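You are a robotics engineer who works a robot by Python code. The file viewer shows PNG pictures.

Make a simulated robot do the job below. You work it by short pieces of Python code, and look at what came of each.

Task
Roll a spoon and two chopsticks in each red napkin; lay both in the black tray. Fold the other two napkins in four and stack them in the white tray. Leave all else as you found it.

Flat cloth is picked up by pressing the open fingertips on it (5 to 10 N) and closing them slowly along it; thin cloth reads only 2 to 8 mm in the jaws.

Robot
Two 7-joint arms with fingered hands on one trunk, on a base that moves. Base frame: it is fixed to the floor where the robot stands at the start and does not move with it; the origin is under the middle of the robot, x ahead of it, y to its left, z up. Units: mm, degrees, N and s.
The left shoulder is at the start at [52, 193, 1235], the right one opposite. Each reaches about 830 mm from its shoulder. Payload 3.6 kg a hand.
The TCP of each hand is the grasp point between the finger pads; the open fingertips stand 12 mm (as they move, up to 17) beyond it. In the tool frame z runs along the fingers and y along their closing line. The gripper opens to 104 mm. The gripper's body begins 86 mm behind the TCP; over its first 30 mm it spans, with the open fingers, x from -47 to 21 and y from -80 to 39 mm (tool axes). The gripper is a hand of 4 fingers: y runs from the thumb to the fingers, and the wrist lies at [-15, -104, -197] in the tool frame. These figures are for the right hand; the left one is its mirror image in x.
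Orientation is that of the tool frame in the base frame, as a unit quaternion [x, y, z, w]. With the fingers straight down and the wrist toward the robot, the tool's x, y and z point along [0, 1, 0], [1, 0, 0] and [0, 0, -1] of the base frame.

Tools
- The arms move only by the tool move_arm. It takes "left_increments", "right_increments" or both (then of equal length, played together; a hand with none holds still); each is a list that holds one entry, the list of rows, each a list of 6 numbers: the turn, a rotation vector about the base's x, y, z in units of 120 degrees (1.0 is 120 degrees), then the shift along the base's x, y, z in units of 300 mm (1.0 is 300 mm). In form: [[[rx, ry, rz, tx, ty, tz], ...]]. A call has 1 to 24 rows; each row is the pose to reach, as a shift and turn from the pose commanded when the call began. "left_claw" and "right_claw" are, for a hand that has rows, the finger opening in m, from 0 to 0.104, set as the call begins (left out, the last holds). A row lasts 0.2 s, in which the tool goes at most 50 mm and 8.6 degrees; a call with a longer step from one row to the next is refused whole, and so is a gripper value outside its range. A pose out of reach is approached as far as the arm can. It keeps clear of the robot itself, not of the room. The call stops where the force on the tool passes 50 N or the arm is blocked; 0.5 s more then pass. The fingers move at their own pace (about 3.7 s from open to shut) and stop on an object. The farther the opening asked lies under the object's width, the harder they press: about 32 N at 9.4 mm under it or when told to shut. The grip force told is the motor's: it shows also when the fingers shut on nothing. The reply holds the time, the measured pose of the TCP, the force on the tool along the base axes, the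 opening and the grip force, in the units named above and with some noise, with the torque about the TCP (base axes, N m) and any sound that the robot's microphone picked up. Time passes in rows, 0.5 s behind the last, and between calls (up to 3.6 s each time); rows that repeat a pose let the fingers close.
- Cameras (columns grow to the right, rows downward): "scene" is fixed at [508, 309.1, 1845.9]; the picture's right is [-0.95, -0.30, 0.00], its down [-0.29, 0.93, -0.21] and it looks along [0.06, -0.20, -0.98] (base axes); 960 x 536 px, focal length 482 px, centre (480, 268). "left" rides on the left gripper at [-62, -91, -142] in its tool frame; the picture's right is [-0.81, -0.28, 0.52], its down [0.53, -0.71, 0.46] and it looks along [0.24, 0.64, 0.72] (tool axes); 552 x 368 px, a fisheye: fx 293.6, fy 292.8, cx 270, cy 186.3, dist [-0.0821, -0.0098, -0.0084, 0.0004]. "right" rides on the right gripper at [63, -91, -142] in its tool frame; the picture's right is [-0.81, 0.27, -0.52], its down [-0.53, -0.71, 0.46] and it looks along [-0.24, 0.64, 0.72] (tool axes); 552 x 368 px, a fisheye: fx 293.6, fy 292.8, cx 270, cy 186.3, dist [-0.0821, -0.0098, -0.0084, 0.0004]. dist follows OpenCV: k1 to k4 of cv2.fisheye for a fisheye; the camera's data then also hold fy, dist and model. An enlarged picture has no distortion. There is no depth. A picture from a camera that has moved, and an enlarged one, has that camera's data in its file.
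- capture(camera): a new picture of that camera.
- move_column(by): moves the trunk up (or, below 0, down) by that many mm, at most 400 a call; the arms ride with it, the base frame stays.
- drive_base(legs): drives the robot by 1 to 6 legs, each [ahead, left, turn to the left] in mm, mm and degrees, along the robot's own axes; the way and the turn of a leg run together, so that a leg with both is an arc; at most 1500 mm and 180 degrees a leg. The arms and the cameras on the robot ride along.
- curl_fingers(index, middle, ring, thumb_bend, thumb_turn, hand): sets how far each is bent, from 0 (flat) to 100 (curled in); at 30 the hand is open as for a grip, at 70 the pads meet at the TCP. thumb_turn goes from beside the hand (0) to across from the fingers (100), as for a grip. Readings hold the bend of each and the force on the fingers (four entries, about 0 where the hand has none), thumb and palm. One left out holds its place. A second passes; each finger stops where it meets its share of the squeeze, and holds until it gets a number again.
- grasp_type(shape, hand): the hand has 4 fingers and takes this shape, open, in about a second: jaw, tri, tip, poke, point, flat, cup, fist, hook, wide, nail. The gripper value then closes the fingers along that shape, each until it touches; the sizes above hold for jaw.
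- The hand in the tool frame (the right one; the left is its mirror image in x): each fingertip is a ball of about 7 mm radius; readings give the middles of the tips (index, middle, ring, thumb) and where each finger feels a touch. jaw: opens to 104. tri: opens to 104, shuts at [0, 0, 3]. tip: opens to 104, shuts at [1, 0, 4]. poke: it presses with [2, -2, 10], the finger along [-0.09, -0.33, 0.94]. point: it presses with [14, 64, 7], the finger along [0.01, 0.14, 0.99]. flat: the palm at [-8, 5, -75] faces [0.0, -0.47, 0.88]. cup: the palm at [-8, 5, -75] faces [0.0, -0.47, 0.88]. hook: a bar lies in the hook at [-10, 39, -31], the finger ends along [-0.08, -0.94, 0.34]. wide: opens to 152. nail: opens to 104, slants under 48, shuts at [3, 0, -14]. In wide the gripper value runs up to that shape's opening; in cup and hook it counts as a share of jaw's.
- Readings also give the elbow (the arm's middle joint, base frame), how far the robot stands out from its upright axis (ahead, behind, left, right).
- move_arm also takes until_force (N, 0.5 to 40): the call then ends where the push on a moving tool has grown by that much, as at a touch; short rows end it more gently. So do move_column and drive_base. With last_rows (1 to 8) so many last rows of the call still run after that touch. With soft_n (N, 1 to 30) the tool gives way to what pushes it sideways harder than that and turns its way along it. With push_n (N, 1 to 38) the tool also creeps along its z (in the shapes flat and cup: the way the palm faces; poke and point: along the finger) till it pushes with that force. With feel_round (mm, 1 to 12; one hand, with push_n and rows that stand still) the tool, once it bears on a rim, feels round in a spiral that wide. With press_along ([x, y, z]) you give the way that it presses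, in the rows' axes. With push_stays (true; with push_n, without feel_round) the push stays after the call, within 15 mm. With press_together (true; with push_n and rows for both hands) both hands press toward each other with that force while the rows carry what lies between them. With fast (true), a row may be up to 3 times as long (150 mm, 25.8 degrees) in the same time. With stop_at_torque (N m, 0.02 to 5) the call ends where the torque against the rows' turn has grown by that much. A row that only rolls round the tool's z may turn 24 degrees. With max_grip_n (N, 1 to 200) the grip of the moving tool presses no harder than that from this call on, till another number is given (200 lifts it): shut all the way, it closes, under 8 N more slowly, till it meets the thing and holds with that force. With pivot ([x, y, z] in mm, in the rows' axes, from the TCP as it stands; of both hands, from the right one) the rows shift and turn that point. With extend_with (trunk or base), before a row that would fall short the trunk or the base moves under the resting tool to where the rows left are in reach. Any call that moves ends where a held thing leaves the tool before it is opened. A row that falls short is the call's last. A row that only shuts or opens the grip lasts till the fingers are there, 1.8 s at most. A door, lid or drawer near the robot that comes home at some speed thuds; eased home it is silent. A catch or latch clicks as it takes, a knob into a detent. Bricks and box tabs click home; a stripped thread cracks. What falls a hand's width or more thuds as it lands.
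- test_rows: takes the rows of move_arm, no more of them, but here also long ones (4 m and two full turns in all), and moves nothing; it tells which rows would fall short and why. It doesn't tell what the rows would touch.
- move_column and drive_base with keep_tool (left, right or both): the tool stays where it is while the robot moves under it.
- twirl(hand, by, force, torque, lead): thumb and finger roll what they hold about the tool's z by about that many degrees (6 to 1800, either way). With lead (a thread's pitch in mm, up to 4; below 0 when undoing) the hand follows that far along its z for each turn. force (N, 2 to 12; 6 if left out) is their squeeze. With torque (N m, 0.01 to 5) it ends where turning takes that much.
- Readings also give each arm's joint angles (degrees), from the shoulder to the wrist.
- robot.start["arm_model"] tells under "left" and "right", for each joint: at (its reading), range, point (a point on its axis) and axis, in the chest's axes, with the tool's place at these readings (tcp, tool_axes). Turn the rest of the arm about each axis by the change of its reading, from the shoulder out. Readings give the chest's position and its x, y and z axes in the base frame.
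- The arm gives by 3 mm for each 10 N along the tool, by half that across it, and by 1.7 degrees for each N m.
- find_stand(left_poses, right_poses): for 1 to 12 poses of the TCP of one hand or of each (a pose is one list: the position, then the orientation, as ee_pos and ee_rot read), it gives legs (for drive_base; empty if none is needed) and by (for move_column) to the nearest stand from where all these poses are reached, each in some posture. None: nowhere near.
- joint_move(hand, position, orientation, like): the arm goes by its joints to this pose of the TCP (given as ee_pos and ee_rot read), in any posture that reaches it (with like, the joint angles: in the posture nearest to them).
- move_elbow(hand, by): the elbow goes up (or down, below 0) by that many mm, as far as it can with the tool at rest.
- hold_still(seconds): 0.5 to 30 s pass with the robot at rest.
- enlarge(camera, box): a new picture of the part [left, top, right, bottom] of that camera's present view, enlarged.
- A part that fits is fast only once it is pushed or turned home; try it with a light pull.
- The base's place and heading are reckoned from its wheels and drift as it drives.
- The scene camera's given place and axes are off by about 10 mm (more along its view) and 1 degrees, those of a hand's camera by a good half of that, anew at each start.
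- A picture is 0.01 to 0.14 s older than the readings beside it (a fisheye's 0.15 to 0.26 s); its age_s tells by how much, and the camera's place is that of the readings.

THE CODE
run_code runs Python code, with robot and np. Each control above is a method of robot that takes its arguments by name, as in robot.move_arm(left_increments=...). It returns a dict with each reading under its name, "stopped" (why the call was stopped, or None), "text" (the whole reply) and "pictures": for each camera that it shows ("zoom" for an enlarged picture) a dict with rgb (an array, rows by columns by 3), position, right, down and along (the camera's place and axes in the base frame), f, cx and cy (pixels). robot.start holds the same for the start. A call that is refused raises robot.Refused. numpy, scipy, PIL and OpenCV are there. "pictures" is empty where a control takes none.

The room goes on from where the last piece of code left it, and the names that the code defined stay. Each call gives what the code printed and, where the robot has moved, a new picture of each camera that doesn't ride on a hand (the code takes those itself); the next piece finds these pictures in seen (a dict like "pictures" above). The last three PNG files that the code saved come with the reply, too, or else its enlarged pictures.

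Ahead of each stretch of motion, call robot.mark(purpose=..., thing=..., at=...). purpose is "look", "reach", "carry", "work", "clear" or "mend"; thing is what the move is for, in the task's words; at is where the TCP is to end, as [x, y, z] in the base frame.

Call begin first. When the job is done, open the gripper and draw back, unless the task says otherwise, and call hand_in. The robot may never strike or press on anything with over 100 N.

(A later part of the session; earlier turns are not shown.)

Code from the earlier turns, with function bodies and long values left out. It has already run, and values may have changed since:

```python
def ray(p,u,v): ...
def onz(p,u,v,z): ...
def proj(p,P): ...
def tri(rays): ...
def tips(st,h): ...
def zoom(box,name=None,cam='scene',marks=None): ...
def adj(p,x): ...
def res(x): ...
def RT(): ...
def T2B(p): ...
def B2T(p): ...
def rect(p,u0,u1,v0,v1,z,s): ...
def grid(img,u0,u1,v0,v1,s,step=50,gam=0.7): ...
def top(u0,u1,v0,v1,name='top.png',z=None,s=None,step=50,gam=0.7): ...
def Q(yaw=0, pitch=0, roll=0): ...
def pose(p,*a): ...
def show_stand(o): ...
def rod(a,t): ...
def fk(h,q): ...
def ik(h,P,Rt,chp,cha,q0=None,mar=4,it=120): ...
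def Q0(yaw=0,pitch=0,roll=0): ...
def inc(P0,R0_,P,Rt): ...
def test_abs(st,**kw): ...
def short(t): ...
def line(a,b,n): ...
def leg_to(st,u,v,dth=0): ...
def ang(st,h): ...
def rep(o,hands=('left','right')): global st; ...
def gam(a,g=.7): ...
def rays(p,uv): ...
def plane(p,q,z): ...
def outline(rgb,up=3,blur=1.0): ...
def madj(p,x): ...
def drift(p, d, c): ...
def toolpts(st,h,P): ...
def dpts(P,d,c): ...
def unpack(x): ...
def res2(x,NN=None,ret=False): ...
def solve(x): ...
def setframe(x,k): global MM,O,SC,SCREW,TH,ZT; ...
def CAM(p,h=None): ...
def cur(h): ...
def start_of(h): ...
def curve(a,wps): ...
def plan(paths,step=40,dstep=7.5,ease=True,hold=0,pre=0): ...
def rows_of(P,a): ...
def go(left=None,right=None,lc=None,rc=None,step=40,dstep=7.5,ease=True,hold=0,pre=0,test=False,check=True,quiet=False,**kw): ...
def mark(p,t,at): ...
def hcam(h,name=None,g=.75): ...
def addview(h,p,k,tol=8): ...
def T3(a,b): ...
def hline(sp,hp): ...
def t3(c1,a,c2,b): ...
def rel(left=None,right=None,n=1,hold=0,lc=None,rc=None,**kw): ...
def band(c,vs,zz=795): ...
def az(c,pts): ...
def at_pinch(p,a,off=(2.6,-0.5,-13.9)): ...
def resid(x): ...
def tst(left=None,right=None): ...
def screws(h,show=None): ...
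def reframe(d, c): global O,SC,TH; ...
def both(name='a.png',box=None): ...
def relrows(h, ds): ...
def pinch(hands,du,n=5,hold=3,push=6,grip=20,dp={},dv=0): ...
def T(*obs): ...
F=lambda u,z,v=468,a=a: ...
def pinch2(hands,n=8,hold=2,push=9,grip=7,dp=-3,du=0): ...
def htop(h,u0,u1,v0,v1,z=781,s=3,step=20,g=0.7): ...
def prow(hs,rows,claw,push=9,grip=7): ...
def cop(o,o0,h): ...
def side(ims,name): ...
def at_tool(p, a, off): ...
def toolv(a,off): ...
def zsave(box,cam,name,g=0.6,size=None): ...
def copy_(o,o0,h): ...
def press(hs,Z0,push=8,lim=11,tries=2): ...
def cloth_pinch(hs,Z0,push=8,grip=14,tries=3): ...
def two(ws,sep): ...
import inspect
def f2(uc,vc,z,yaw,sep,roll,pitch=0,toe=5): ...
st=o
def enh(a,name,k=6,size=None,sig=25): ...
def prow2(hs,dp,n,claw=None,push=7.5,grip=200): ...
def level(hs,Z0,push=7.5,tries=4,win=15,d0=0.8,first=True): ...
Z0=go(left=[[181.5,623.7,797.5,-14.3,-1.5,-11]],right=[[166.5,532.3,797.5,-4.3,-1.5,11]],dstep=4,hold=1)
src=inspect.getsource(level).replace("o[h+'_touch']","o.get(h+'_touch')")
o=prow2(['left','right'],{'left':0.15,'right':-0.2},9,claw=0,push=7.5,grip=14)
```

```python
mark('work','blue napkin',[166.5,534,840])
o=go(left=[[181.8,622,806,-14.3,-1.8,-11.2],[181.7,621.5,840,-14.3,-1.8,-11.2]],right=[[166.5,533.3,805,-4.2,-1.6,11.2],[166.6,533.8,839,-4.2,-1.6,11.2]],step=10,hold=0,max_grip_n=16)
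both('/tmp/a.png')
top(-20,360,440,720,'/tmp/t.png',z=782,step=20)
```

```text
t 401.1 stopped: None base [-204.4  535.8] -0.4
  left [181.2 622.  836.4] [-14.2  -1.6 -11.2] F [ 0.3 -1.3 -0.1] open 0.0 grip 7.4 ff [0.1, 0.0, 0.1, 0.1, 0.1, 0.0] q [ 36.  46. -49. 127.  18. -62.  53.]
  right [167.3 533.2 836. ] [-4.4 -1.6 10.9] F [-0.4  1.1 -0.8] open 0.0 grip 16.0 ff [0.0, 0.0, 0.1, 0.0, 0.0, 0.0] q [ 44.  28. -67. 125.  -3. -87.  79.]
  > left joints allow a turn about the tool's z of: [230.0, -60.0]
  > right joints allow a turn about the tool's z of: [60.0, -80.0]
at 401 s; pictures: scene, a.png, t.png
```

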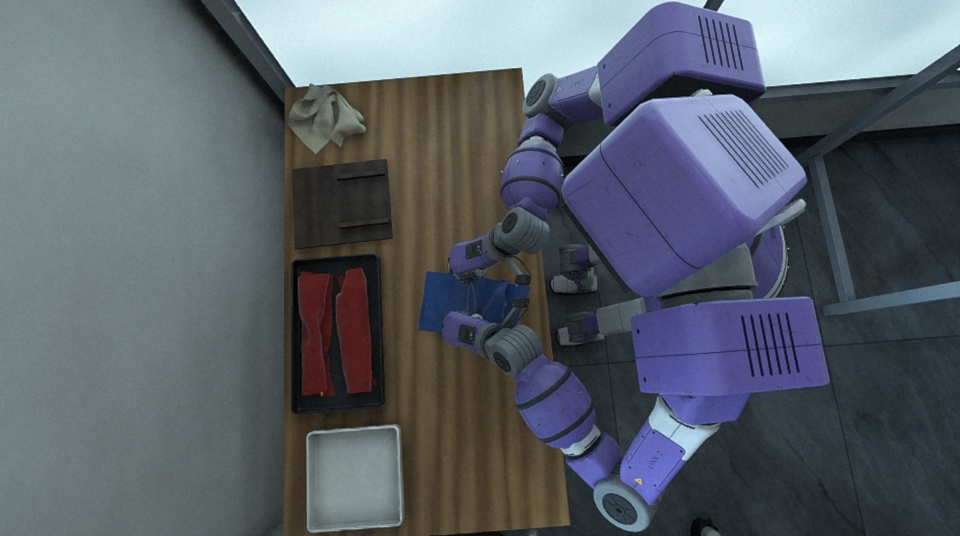

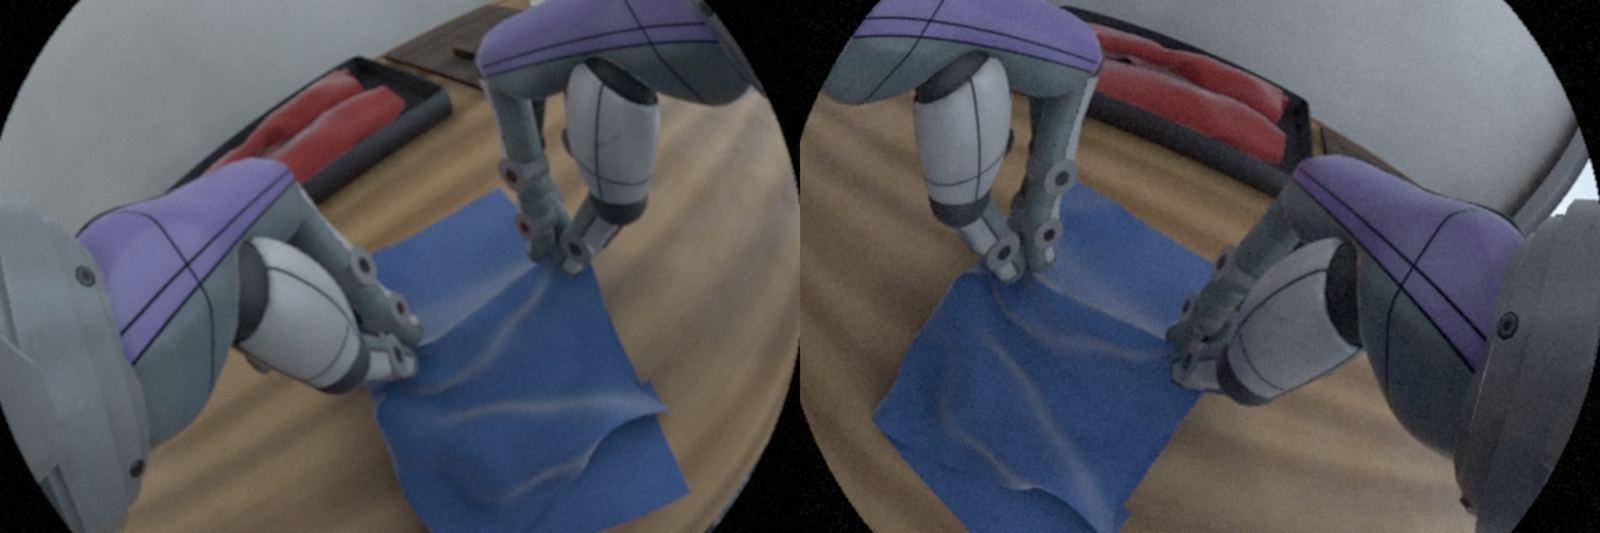

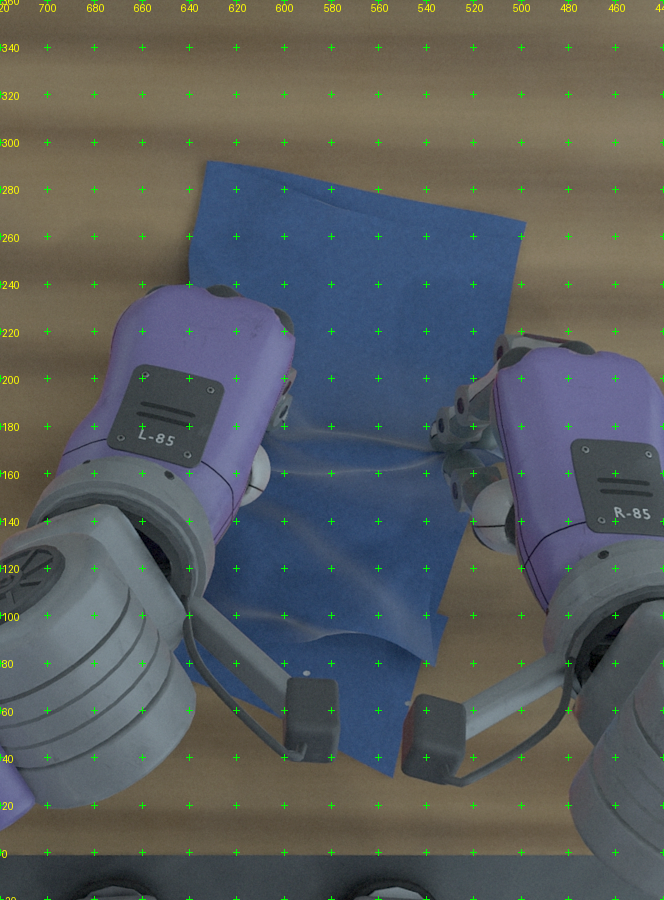

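```python
zsave([320,130,490,300],'left','/tmp/z1.png',0.65,900)
zsave([40,130,210,300],'right','/tmp/z2.png',0.65,900)
top(60,240,490,620,'/tmp/t.png',z=800,step=20,gam=0.55)
print(st['left_fingertips'],st['right_fingertips'],st['left_bend'],st['right_bend'])
```

```text
[[-8.8, 3.5, 4.2], [8.1, 3.3, 2.3], [24.8, -3.6, -66.1], [-0.8, -7.9, 3.3]] [[6.9, 4.3, 3.8], [-9.7, 5.7, 2.1], [-24.8, -3.8, -65.9], [-1.8, -8.5, 2.9]] [68.0, 71.0, 100.0, 70.0, 100.0] [69.0, 71.0, 100.0, 70.0, 100.0]
at 401 s; pictures: z1.png, z2.png, t.png
```

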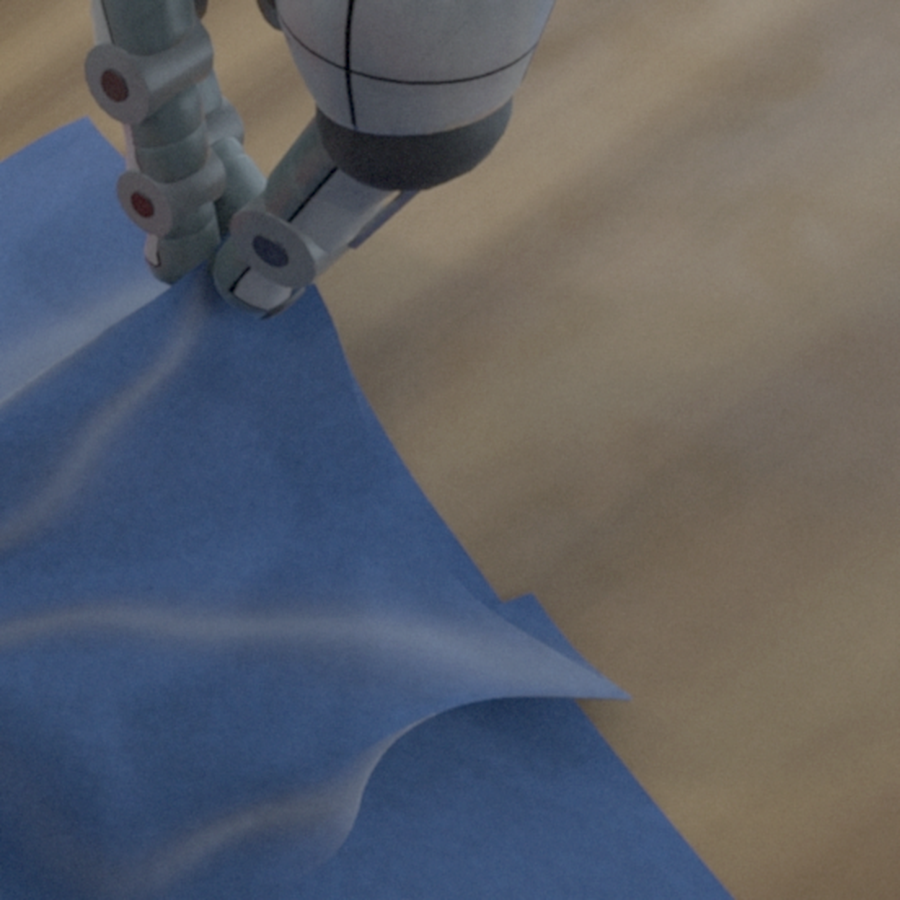

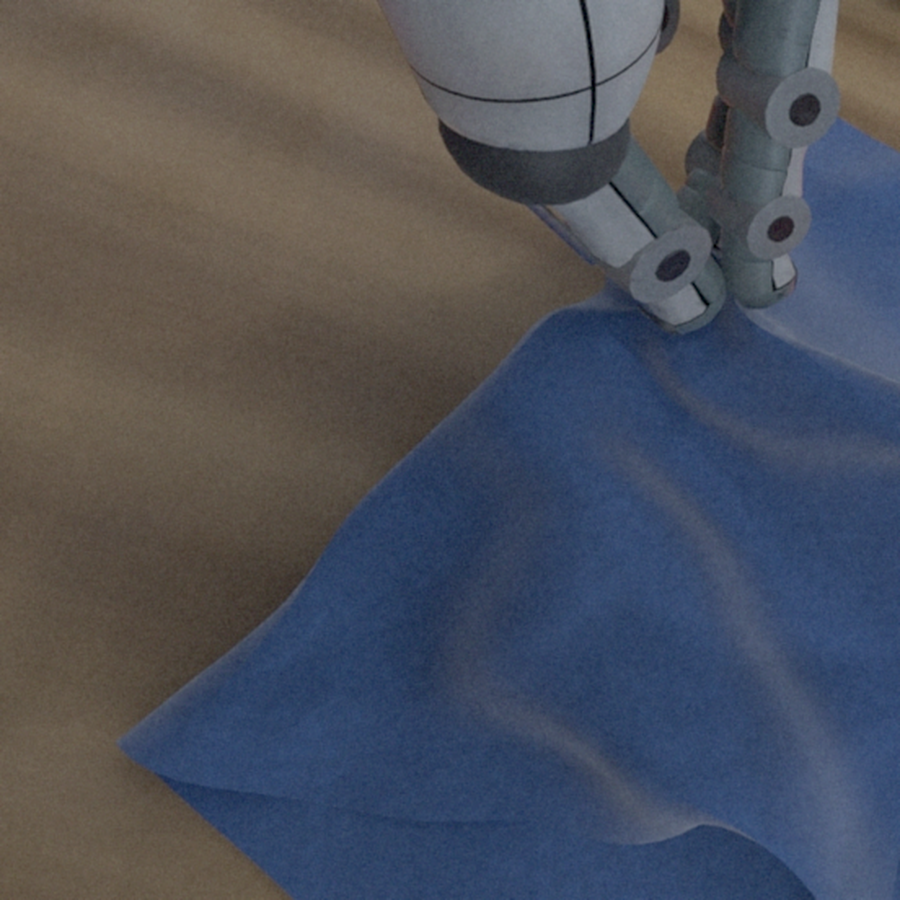

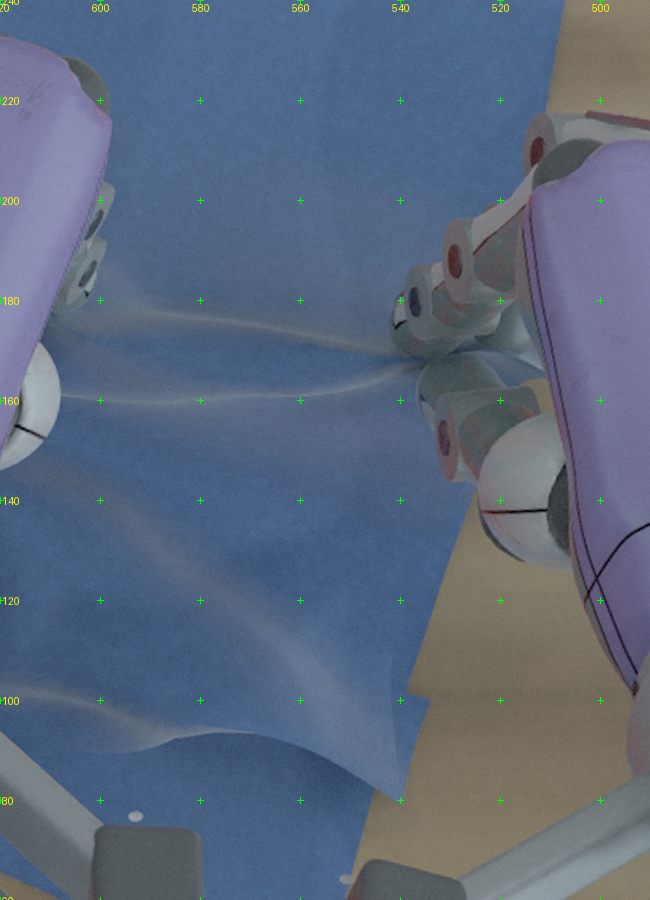

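```python
go(left=[[200,619,890,-14.3,-1.8,-11.2]],right=[[185,532,889,-4.2,-1.6,11.2]],step=12,test=True)
o=go(left=[[184,620.5,885,-14.3,-1.8,-11.2]],right=[[169,534,884,-4.2,-1.6,11.2]],step=12,hold=0,max_grip_n=16)
both('/tmp/a.png')
top(-20,360,440,720,'/tmp/t.png',z=782,step=20)
```

```text
6 rows: every row is in reach
t 402.8 stopped: None base [-204.4  535.8] -0.4
  left [184.2 621.1 884.6] [-14.3  -1.6 -11. ] F [-0.  -0.6 -0.4] open 0.0 grip 7.2 ff [0.0, 0.1, 0.0, 0.0, 0.1, 0.0] q [ 40.  47. -47. 133.  24. -70.  53.]
  right [168.6 533.8 884.4] [-4.3 -1.6 11.5] F [-0.7  0.9 -0.1] open 0.0 grip 16.2 ff [0.0, 0.1, 0.0, 0.0, 0.0, 0.0] q [ 48.  28. -65. 131.   2. -95.  78.]
  > left joints allow a turn about the tool's z of: [230.0, -50.0]
  > right joints allow a turn about the tool's z of: [50.0, -280.0]
at 403 s; pictures: scene, a.png, t.png
```

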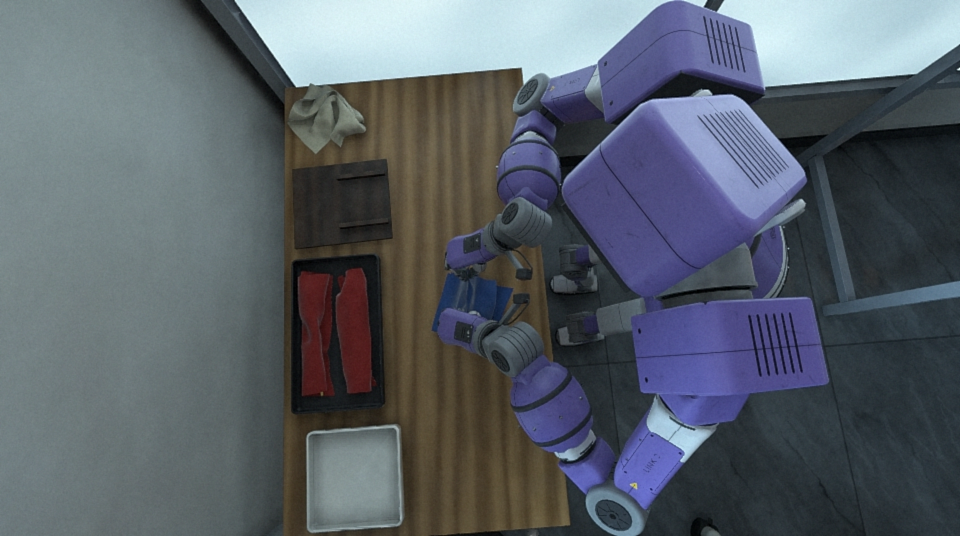

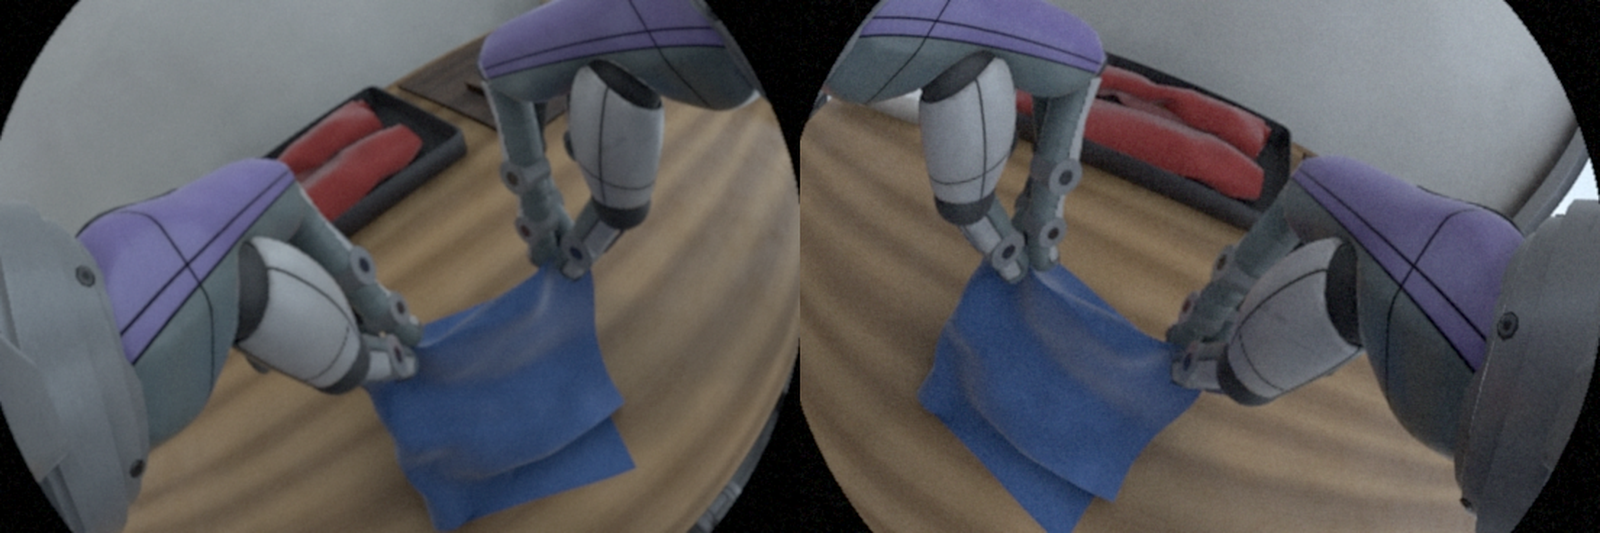

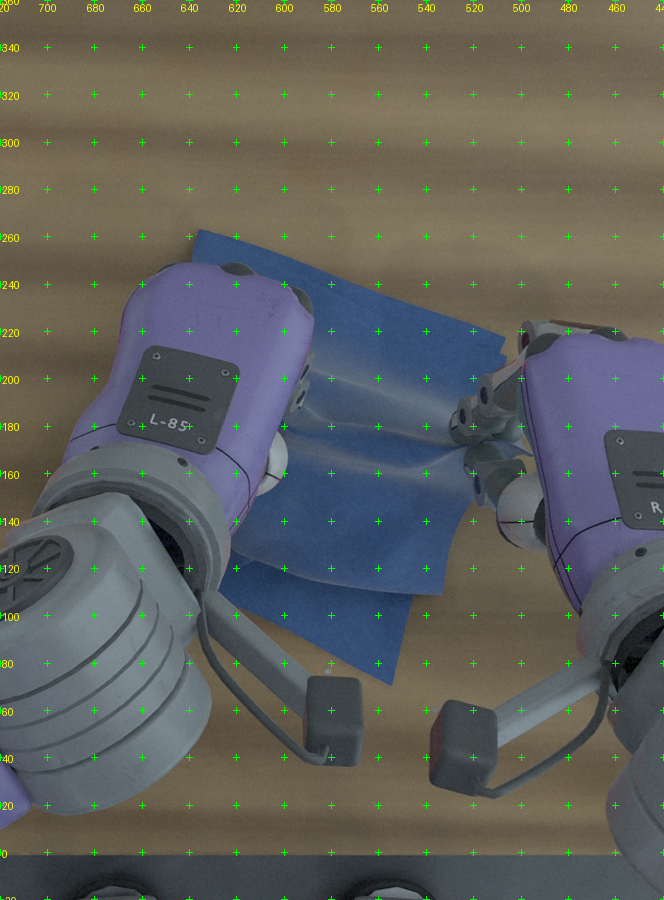

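```python
zsave([440,255,520,300],'scene','/tmp/z0.png',0.55,1400)
zsave([290,150,470,340],'left','/tmp/z1.png',0.65,900)
zsave([70,160,290,368],'right','/tmp/z2.png',0.65,900)
```

```text
at 403 s; pictures: z0.png, z1.png, z2.png
```

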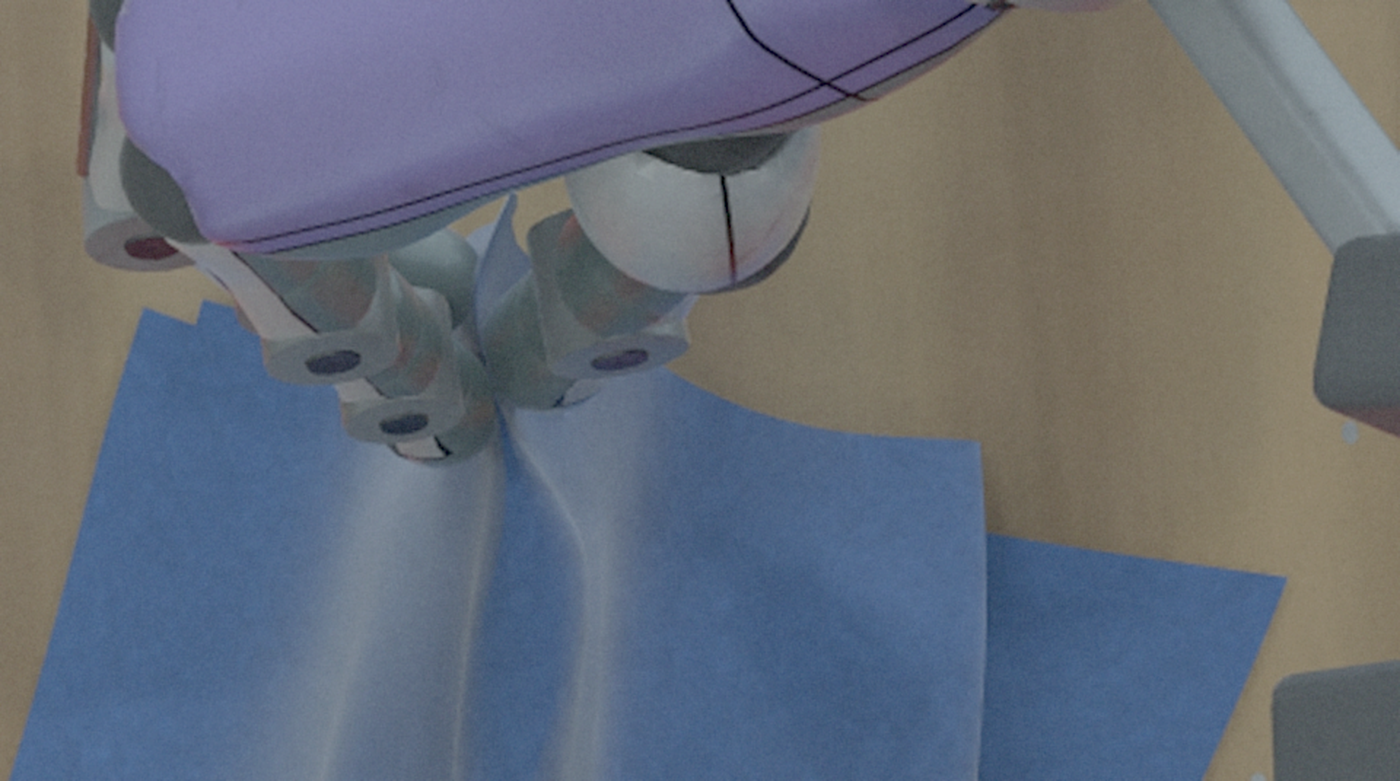

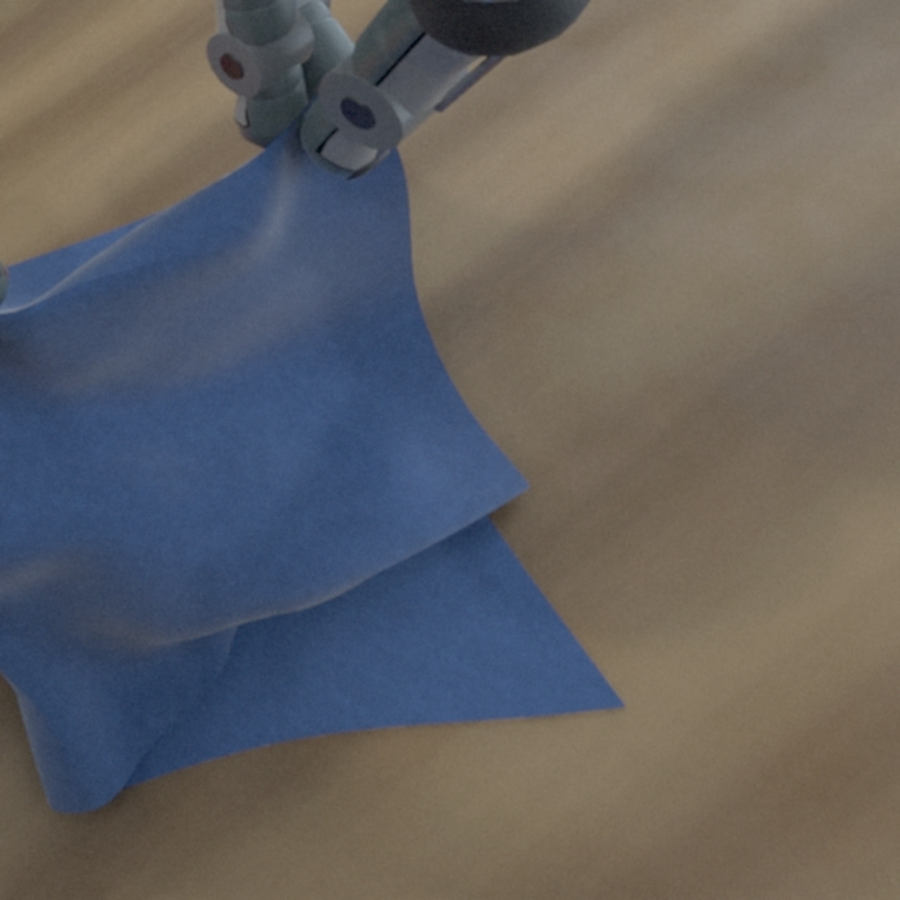

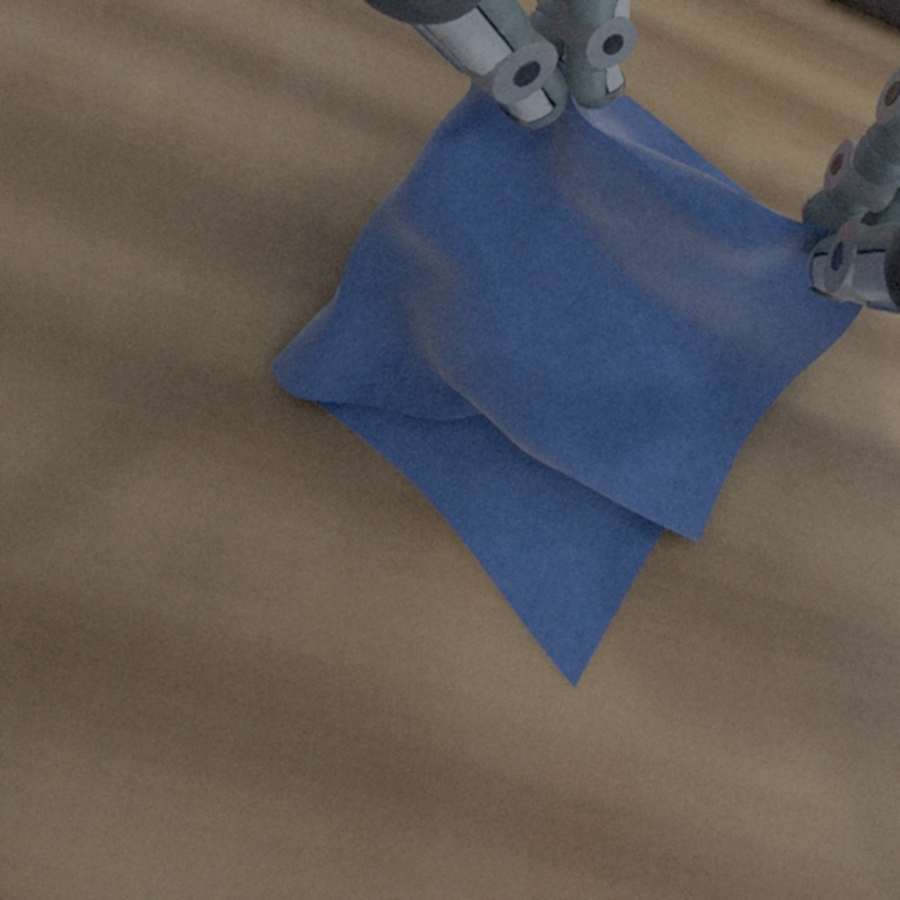

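```python
ZL=zoom([290,150,470,340],cam='left');ZR=zoom([70,160,290,368],cam='right');ZS=zoom([440,255,520,300])
cL=CAM(ZL,'left');cR=CAM(ZR,'right');cS=CAM(ZS)
sl=ZL['rgb'].shape[1]/900;sr=ZR['rgb'].shape[1]/900;ss=960/1400
P=lambda p,s:(p[0]*s,p[1]*s)
print('A',t3(cL,P((528,486),sl),cS,P((979,442),ss)),t3(cR,P((698,541),sr),cS,P((979,442),ss)))
print('B',t3(cL,P((624,706),sl),cS,P((1285,577),ss)),t3(cR,P((576,686),sr),cS,P((1285,577),ss)))
print('foldcorner',t3(cL,P((60,810),sl),cR,P((275,375),sr)))
print('edge kink',t3(cL,P((237,626),sl),cR,P((483,413),sr)))
print('edge join',t3(cL,P((125,788),sl),cR,P((320,402),sr)))
side([htop('left',40,260,500,700,z=782,s=3.2),htop('right',40,260,500,700,z=782,s=3.2)],'/tmp/h.png')
```

```text
A (array([108.7, 532.8, 780.1]), [0.6, 0.6]) (array([109. , 532. , 773.8]), [0.1, 0.1])
B (array([ 69.4, 553.4, 774.4]), [1.0, 1.0]) (array([ 69.1, 552.4, 765.3]), [0.8, 0.8])
foldcorner (array([119.5, 671.2, 770.1]), [0.5, 0.5])
edge kink (array([123.5, 608.9, 784.5]), [0.2, 0.2])
edge join (array([114.4, 653.5, 776.8]), [0.3, 0.3])
at 403 s; pictures: h.png
```

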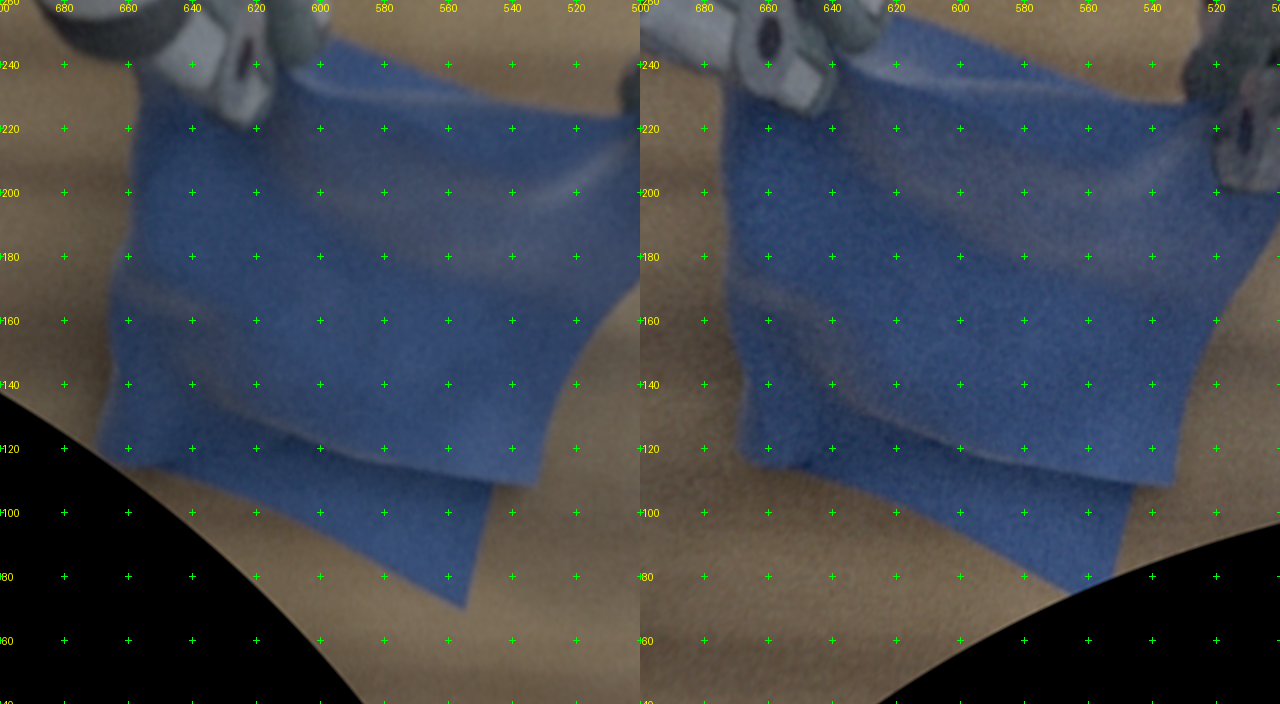

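```python
mark('mend','blue napkin',[160,541,853])
o=go(left=[[186,629,862,-17,-1.8,-11.2]],right=[[158,543,853,-7,-1.6,11.2]],step=10,max_grip_n=16)
side([htop('left',20,260,500,700,z=782,s=3.2),htop('right',20,260,500,700,z=782,s=3.2)],'/tmp/h.png')
top(-20,360,440,720,'/tmp/t.png',z=782,step=20)
```

```text
t 404.3 stopped: None base [-204.3  535.8] -0.4
  left [185.6 628.9 861.9] [-16.8  -1.5 -11.1] F [-0.3 -1.7 -0.2] open 0.0 grip 6.6 ff [0.0, 0.0, 0.0, 0.1, 0.0, 0.1] q [ 38.  49. -47. 129.  25. -64.  50.]
  right [157.7 543.1 852.9] [-7.  -1.6 11.6] F [ 0.5  1.6 -0.1] open 0.0 grip 15.6 ff [0.0, 0.0, 0.1, 0.0, 0.0, 0.1] q [ 44.  26. -68. 127.  -5. -93.  81.]
  > left joints allow a turn about the tool's z of: [230.0, -60.0]
  > right joints allow a turn about the tool's z of: [50.0, -90.0]
at 404 s; pictures: scene, h.png, t.png
```

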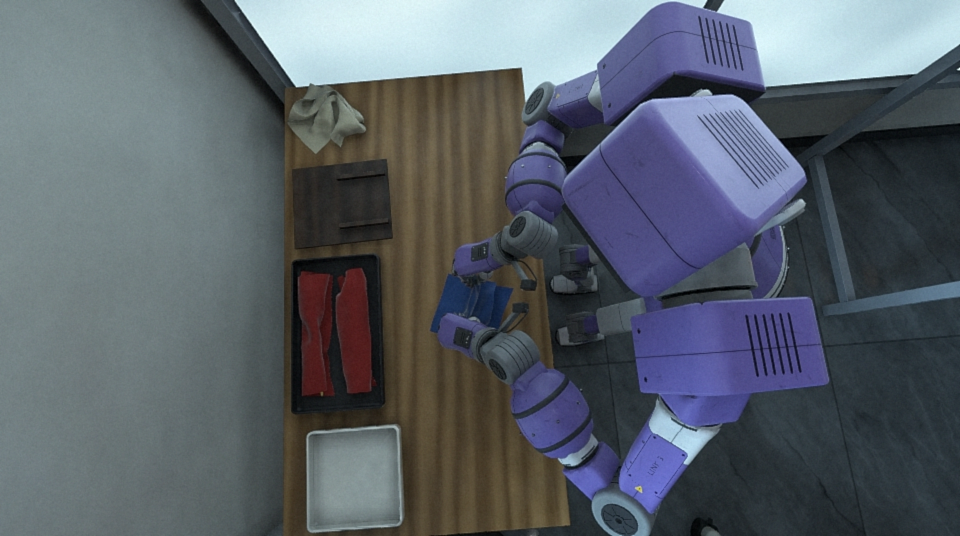

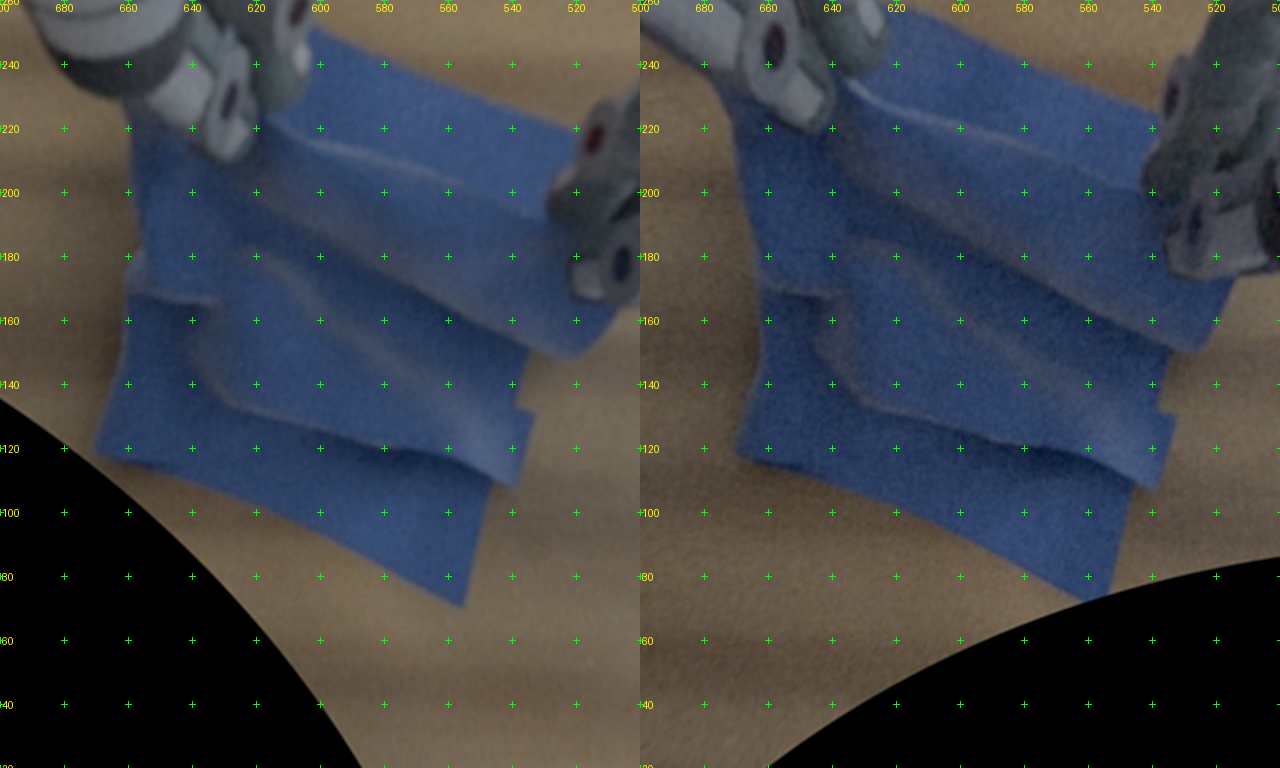

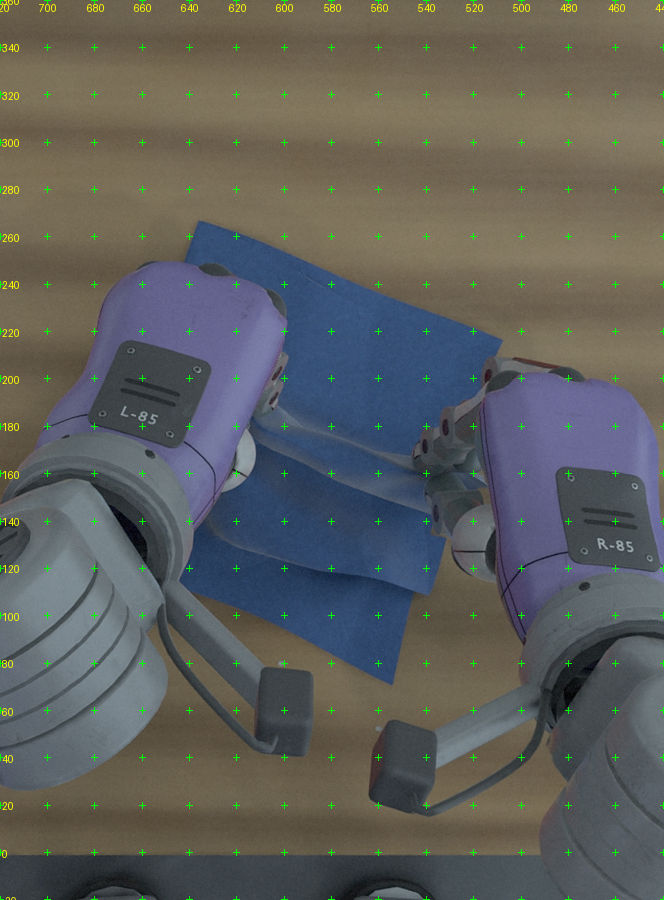

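```python
mark('mend','blue napkin',[172,556,922])
o=go(left=[[198,630,895,-20,-1.8,-11.2],[211,635,918,-29,-1.8,-11.2]],right=[[172,547,895,-10,-1.6,11.2],[172,556,922,-19,-1.6,11.2]],step=12,hold=1,max_grip_n=16)
side([htop('left',40,280,500,720,z=782,s=3.2),htop('right',40,280,500,720,z=782,s=3.2)],'/tmp/h.png')
top(-20,360,440,720,'/tmp/t.png',z=782,step=20)
both('/tmp/a.png')
```

```text
t 406.5 stopped: None base [-204.3  535.7] -0.4
  left [211.7 635.2 918.3] [-29.   -1.7 -11. ] F [ 0.  -1.  -0.2] open 0.0 grip 7.4 ff [0.0, 0.1, 0.1, 0.0, 0.0, 0.0] q [ 50.  52. -45. 127.  47. -63.  34.]
  right [171.6 555.9 921.8] [-19.2  -1.6  11.1] F [-0.1  0.9 -0.2] open 0.0 grip 15.9 ff [0.0, 0.0, 0.0, 0.0, 0.0, 0.1] q [  50.   14.  -64.  129.   -6. -114.   84.]
  > left joints allow a turn about the tool's z of: [210.0, -60.0]
  > right joints allow a turn about the tool's z of: [0.0, -300.0]
at 407 s; pictures: scene, h.png, t.png, a.png
```

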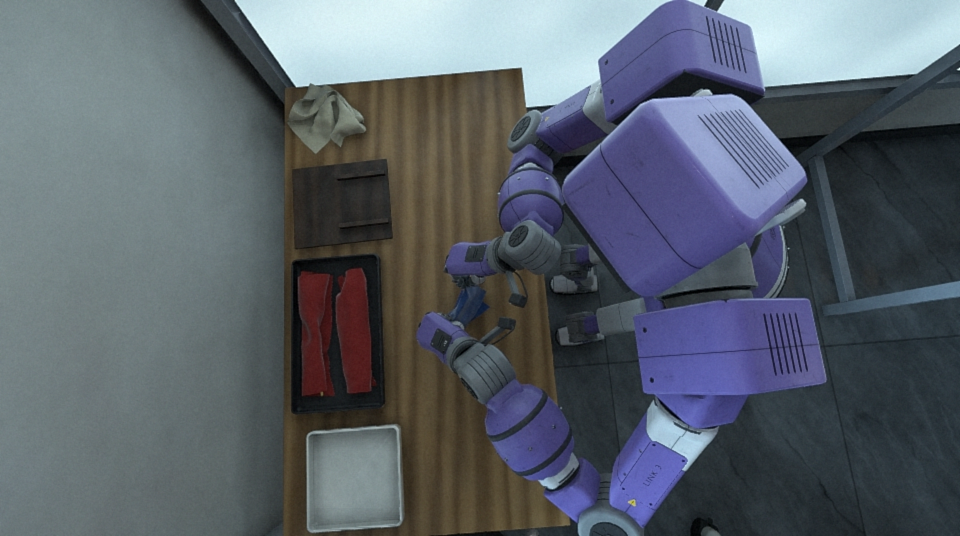

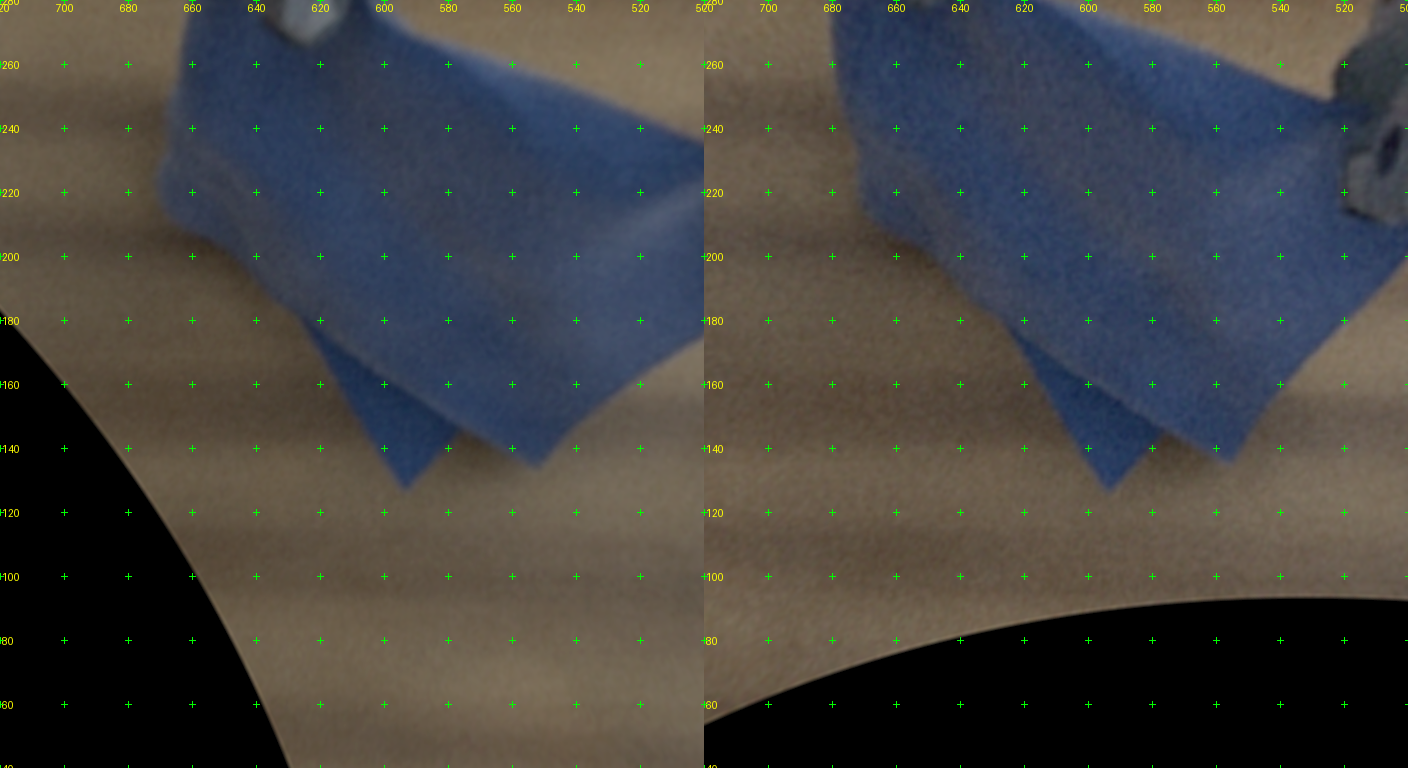

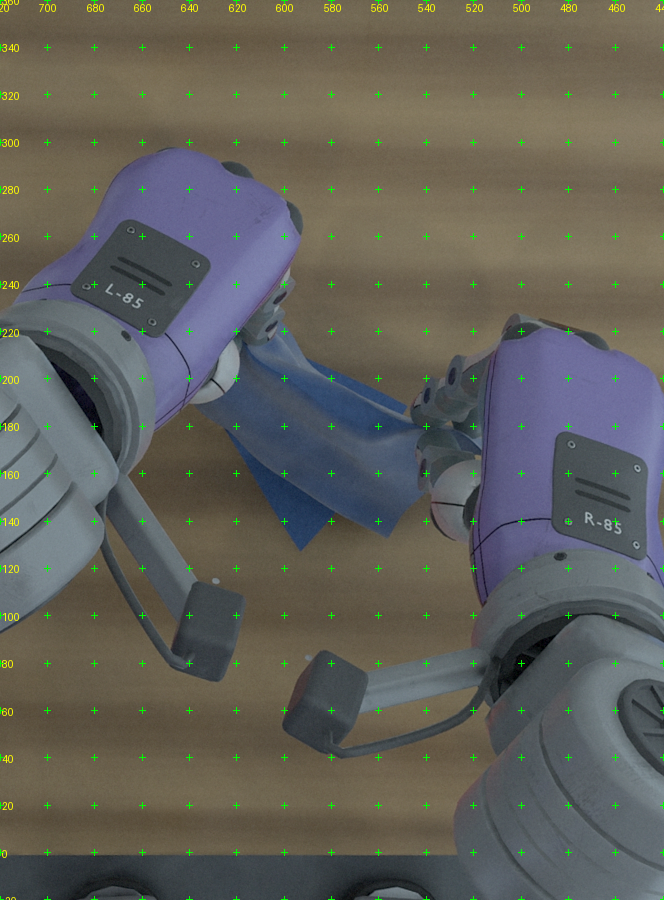

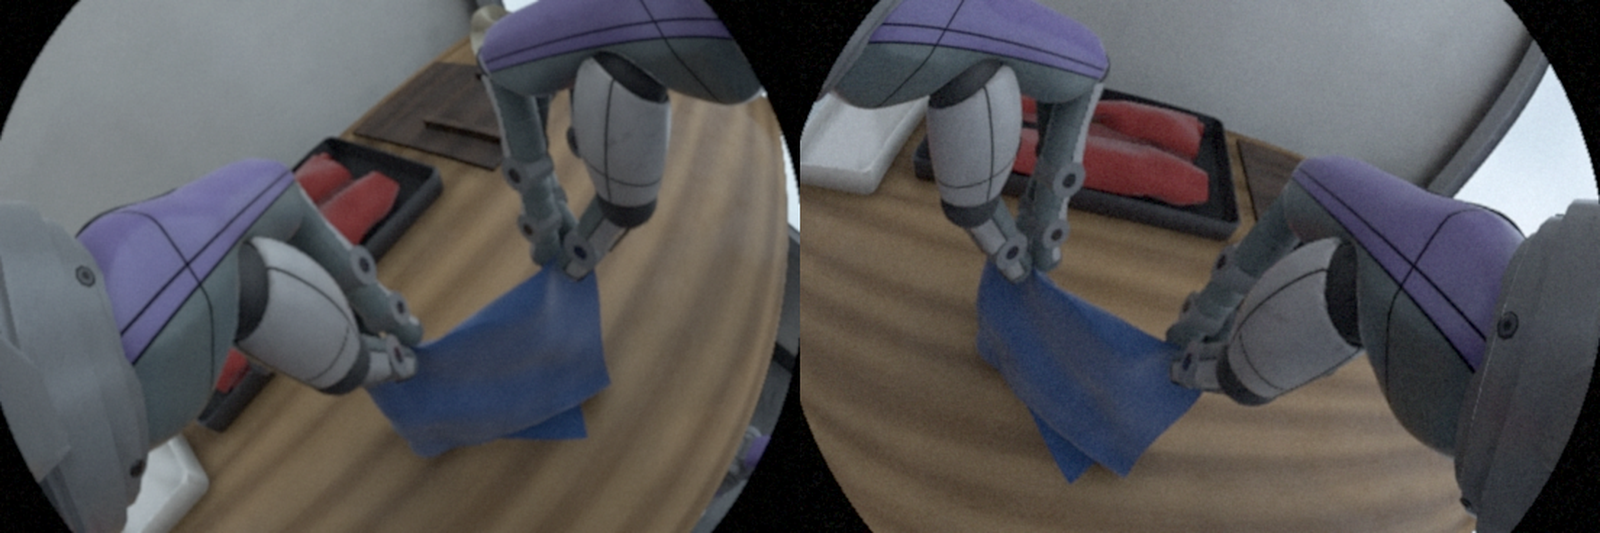

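```python
go(left=[[212,668,920,-30,-6,-11.2]],right=[[170,591,924,-19,-6,11.2]],step=10,test=True)
o=go(left=[[212,668,920,-30,-6,-11.2]],right=[[170,591,924,-19,-6,11.2]],step=10,hold=1,max_grip_n=16)
side([htop('left',40,280,520,740,z=782,s=3.2),htop('right',40,280,520,740,z=782,s=3.2)],'/tmp/h.png')
top(60,300,520,740,'/tmp/t.png',z=782,step=20)
```

```text
5 rows: every row is in reach
t 408.7 stopped: None base [-204.3  535.8] -0.4
  left [212.2 668.6 920.2] [-30.1  -5.4 -11.1] F [ 0.2 -0.7 -0.1] open 0.0 grip 7.0 ff [0.0, 0.1, 0.0, 0.0, 0.0, 0.0] q [ 47.  61. -43. 128.  52. -52.  29.]
  right [170.4 590.9 924. ] [-19.1  -6.2  11.2] F [-0.   0.4 -0.4] open 0.0 grip 15.4 ff [0.0, 0.1, 0.0, 0.1, 0.0, 0.0] q [  51.    8.  -70.  125.  -14. -115.   85.]
  > left joints allow a turn about the tool's z of: [200.0, -60.0]
  > right joints allow a turn about the tool's z of: [0.0, -310.0]
at 409 s; pictures: scene, h.png, t.png
```

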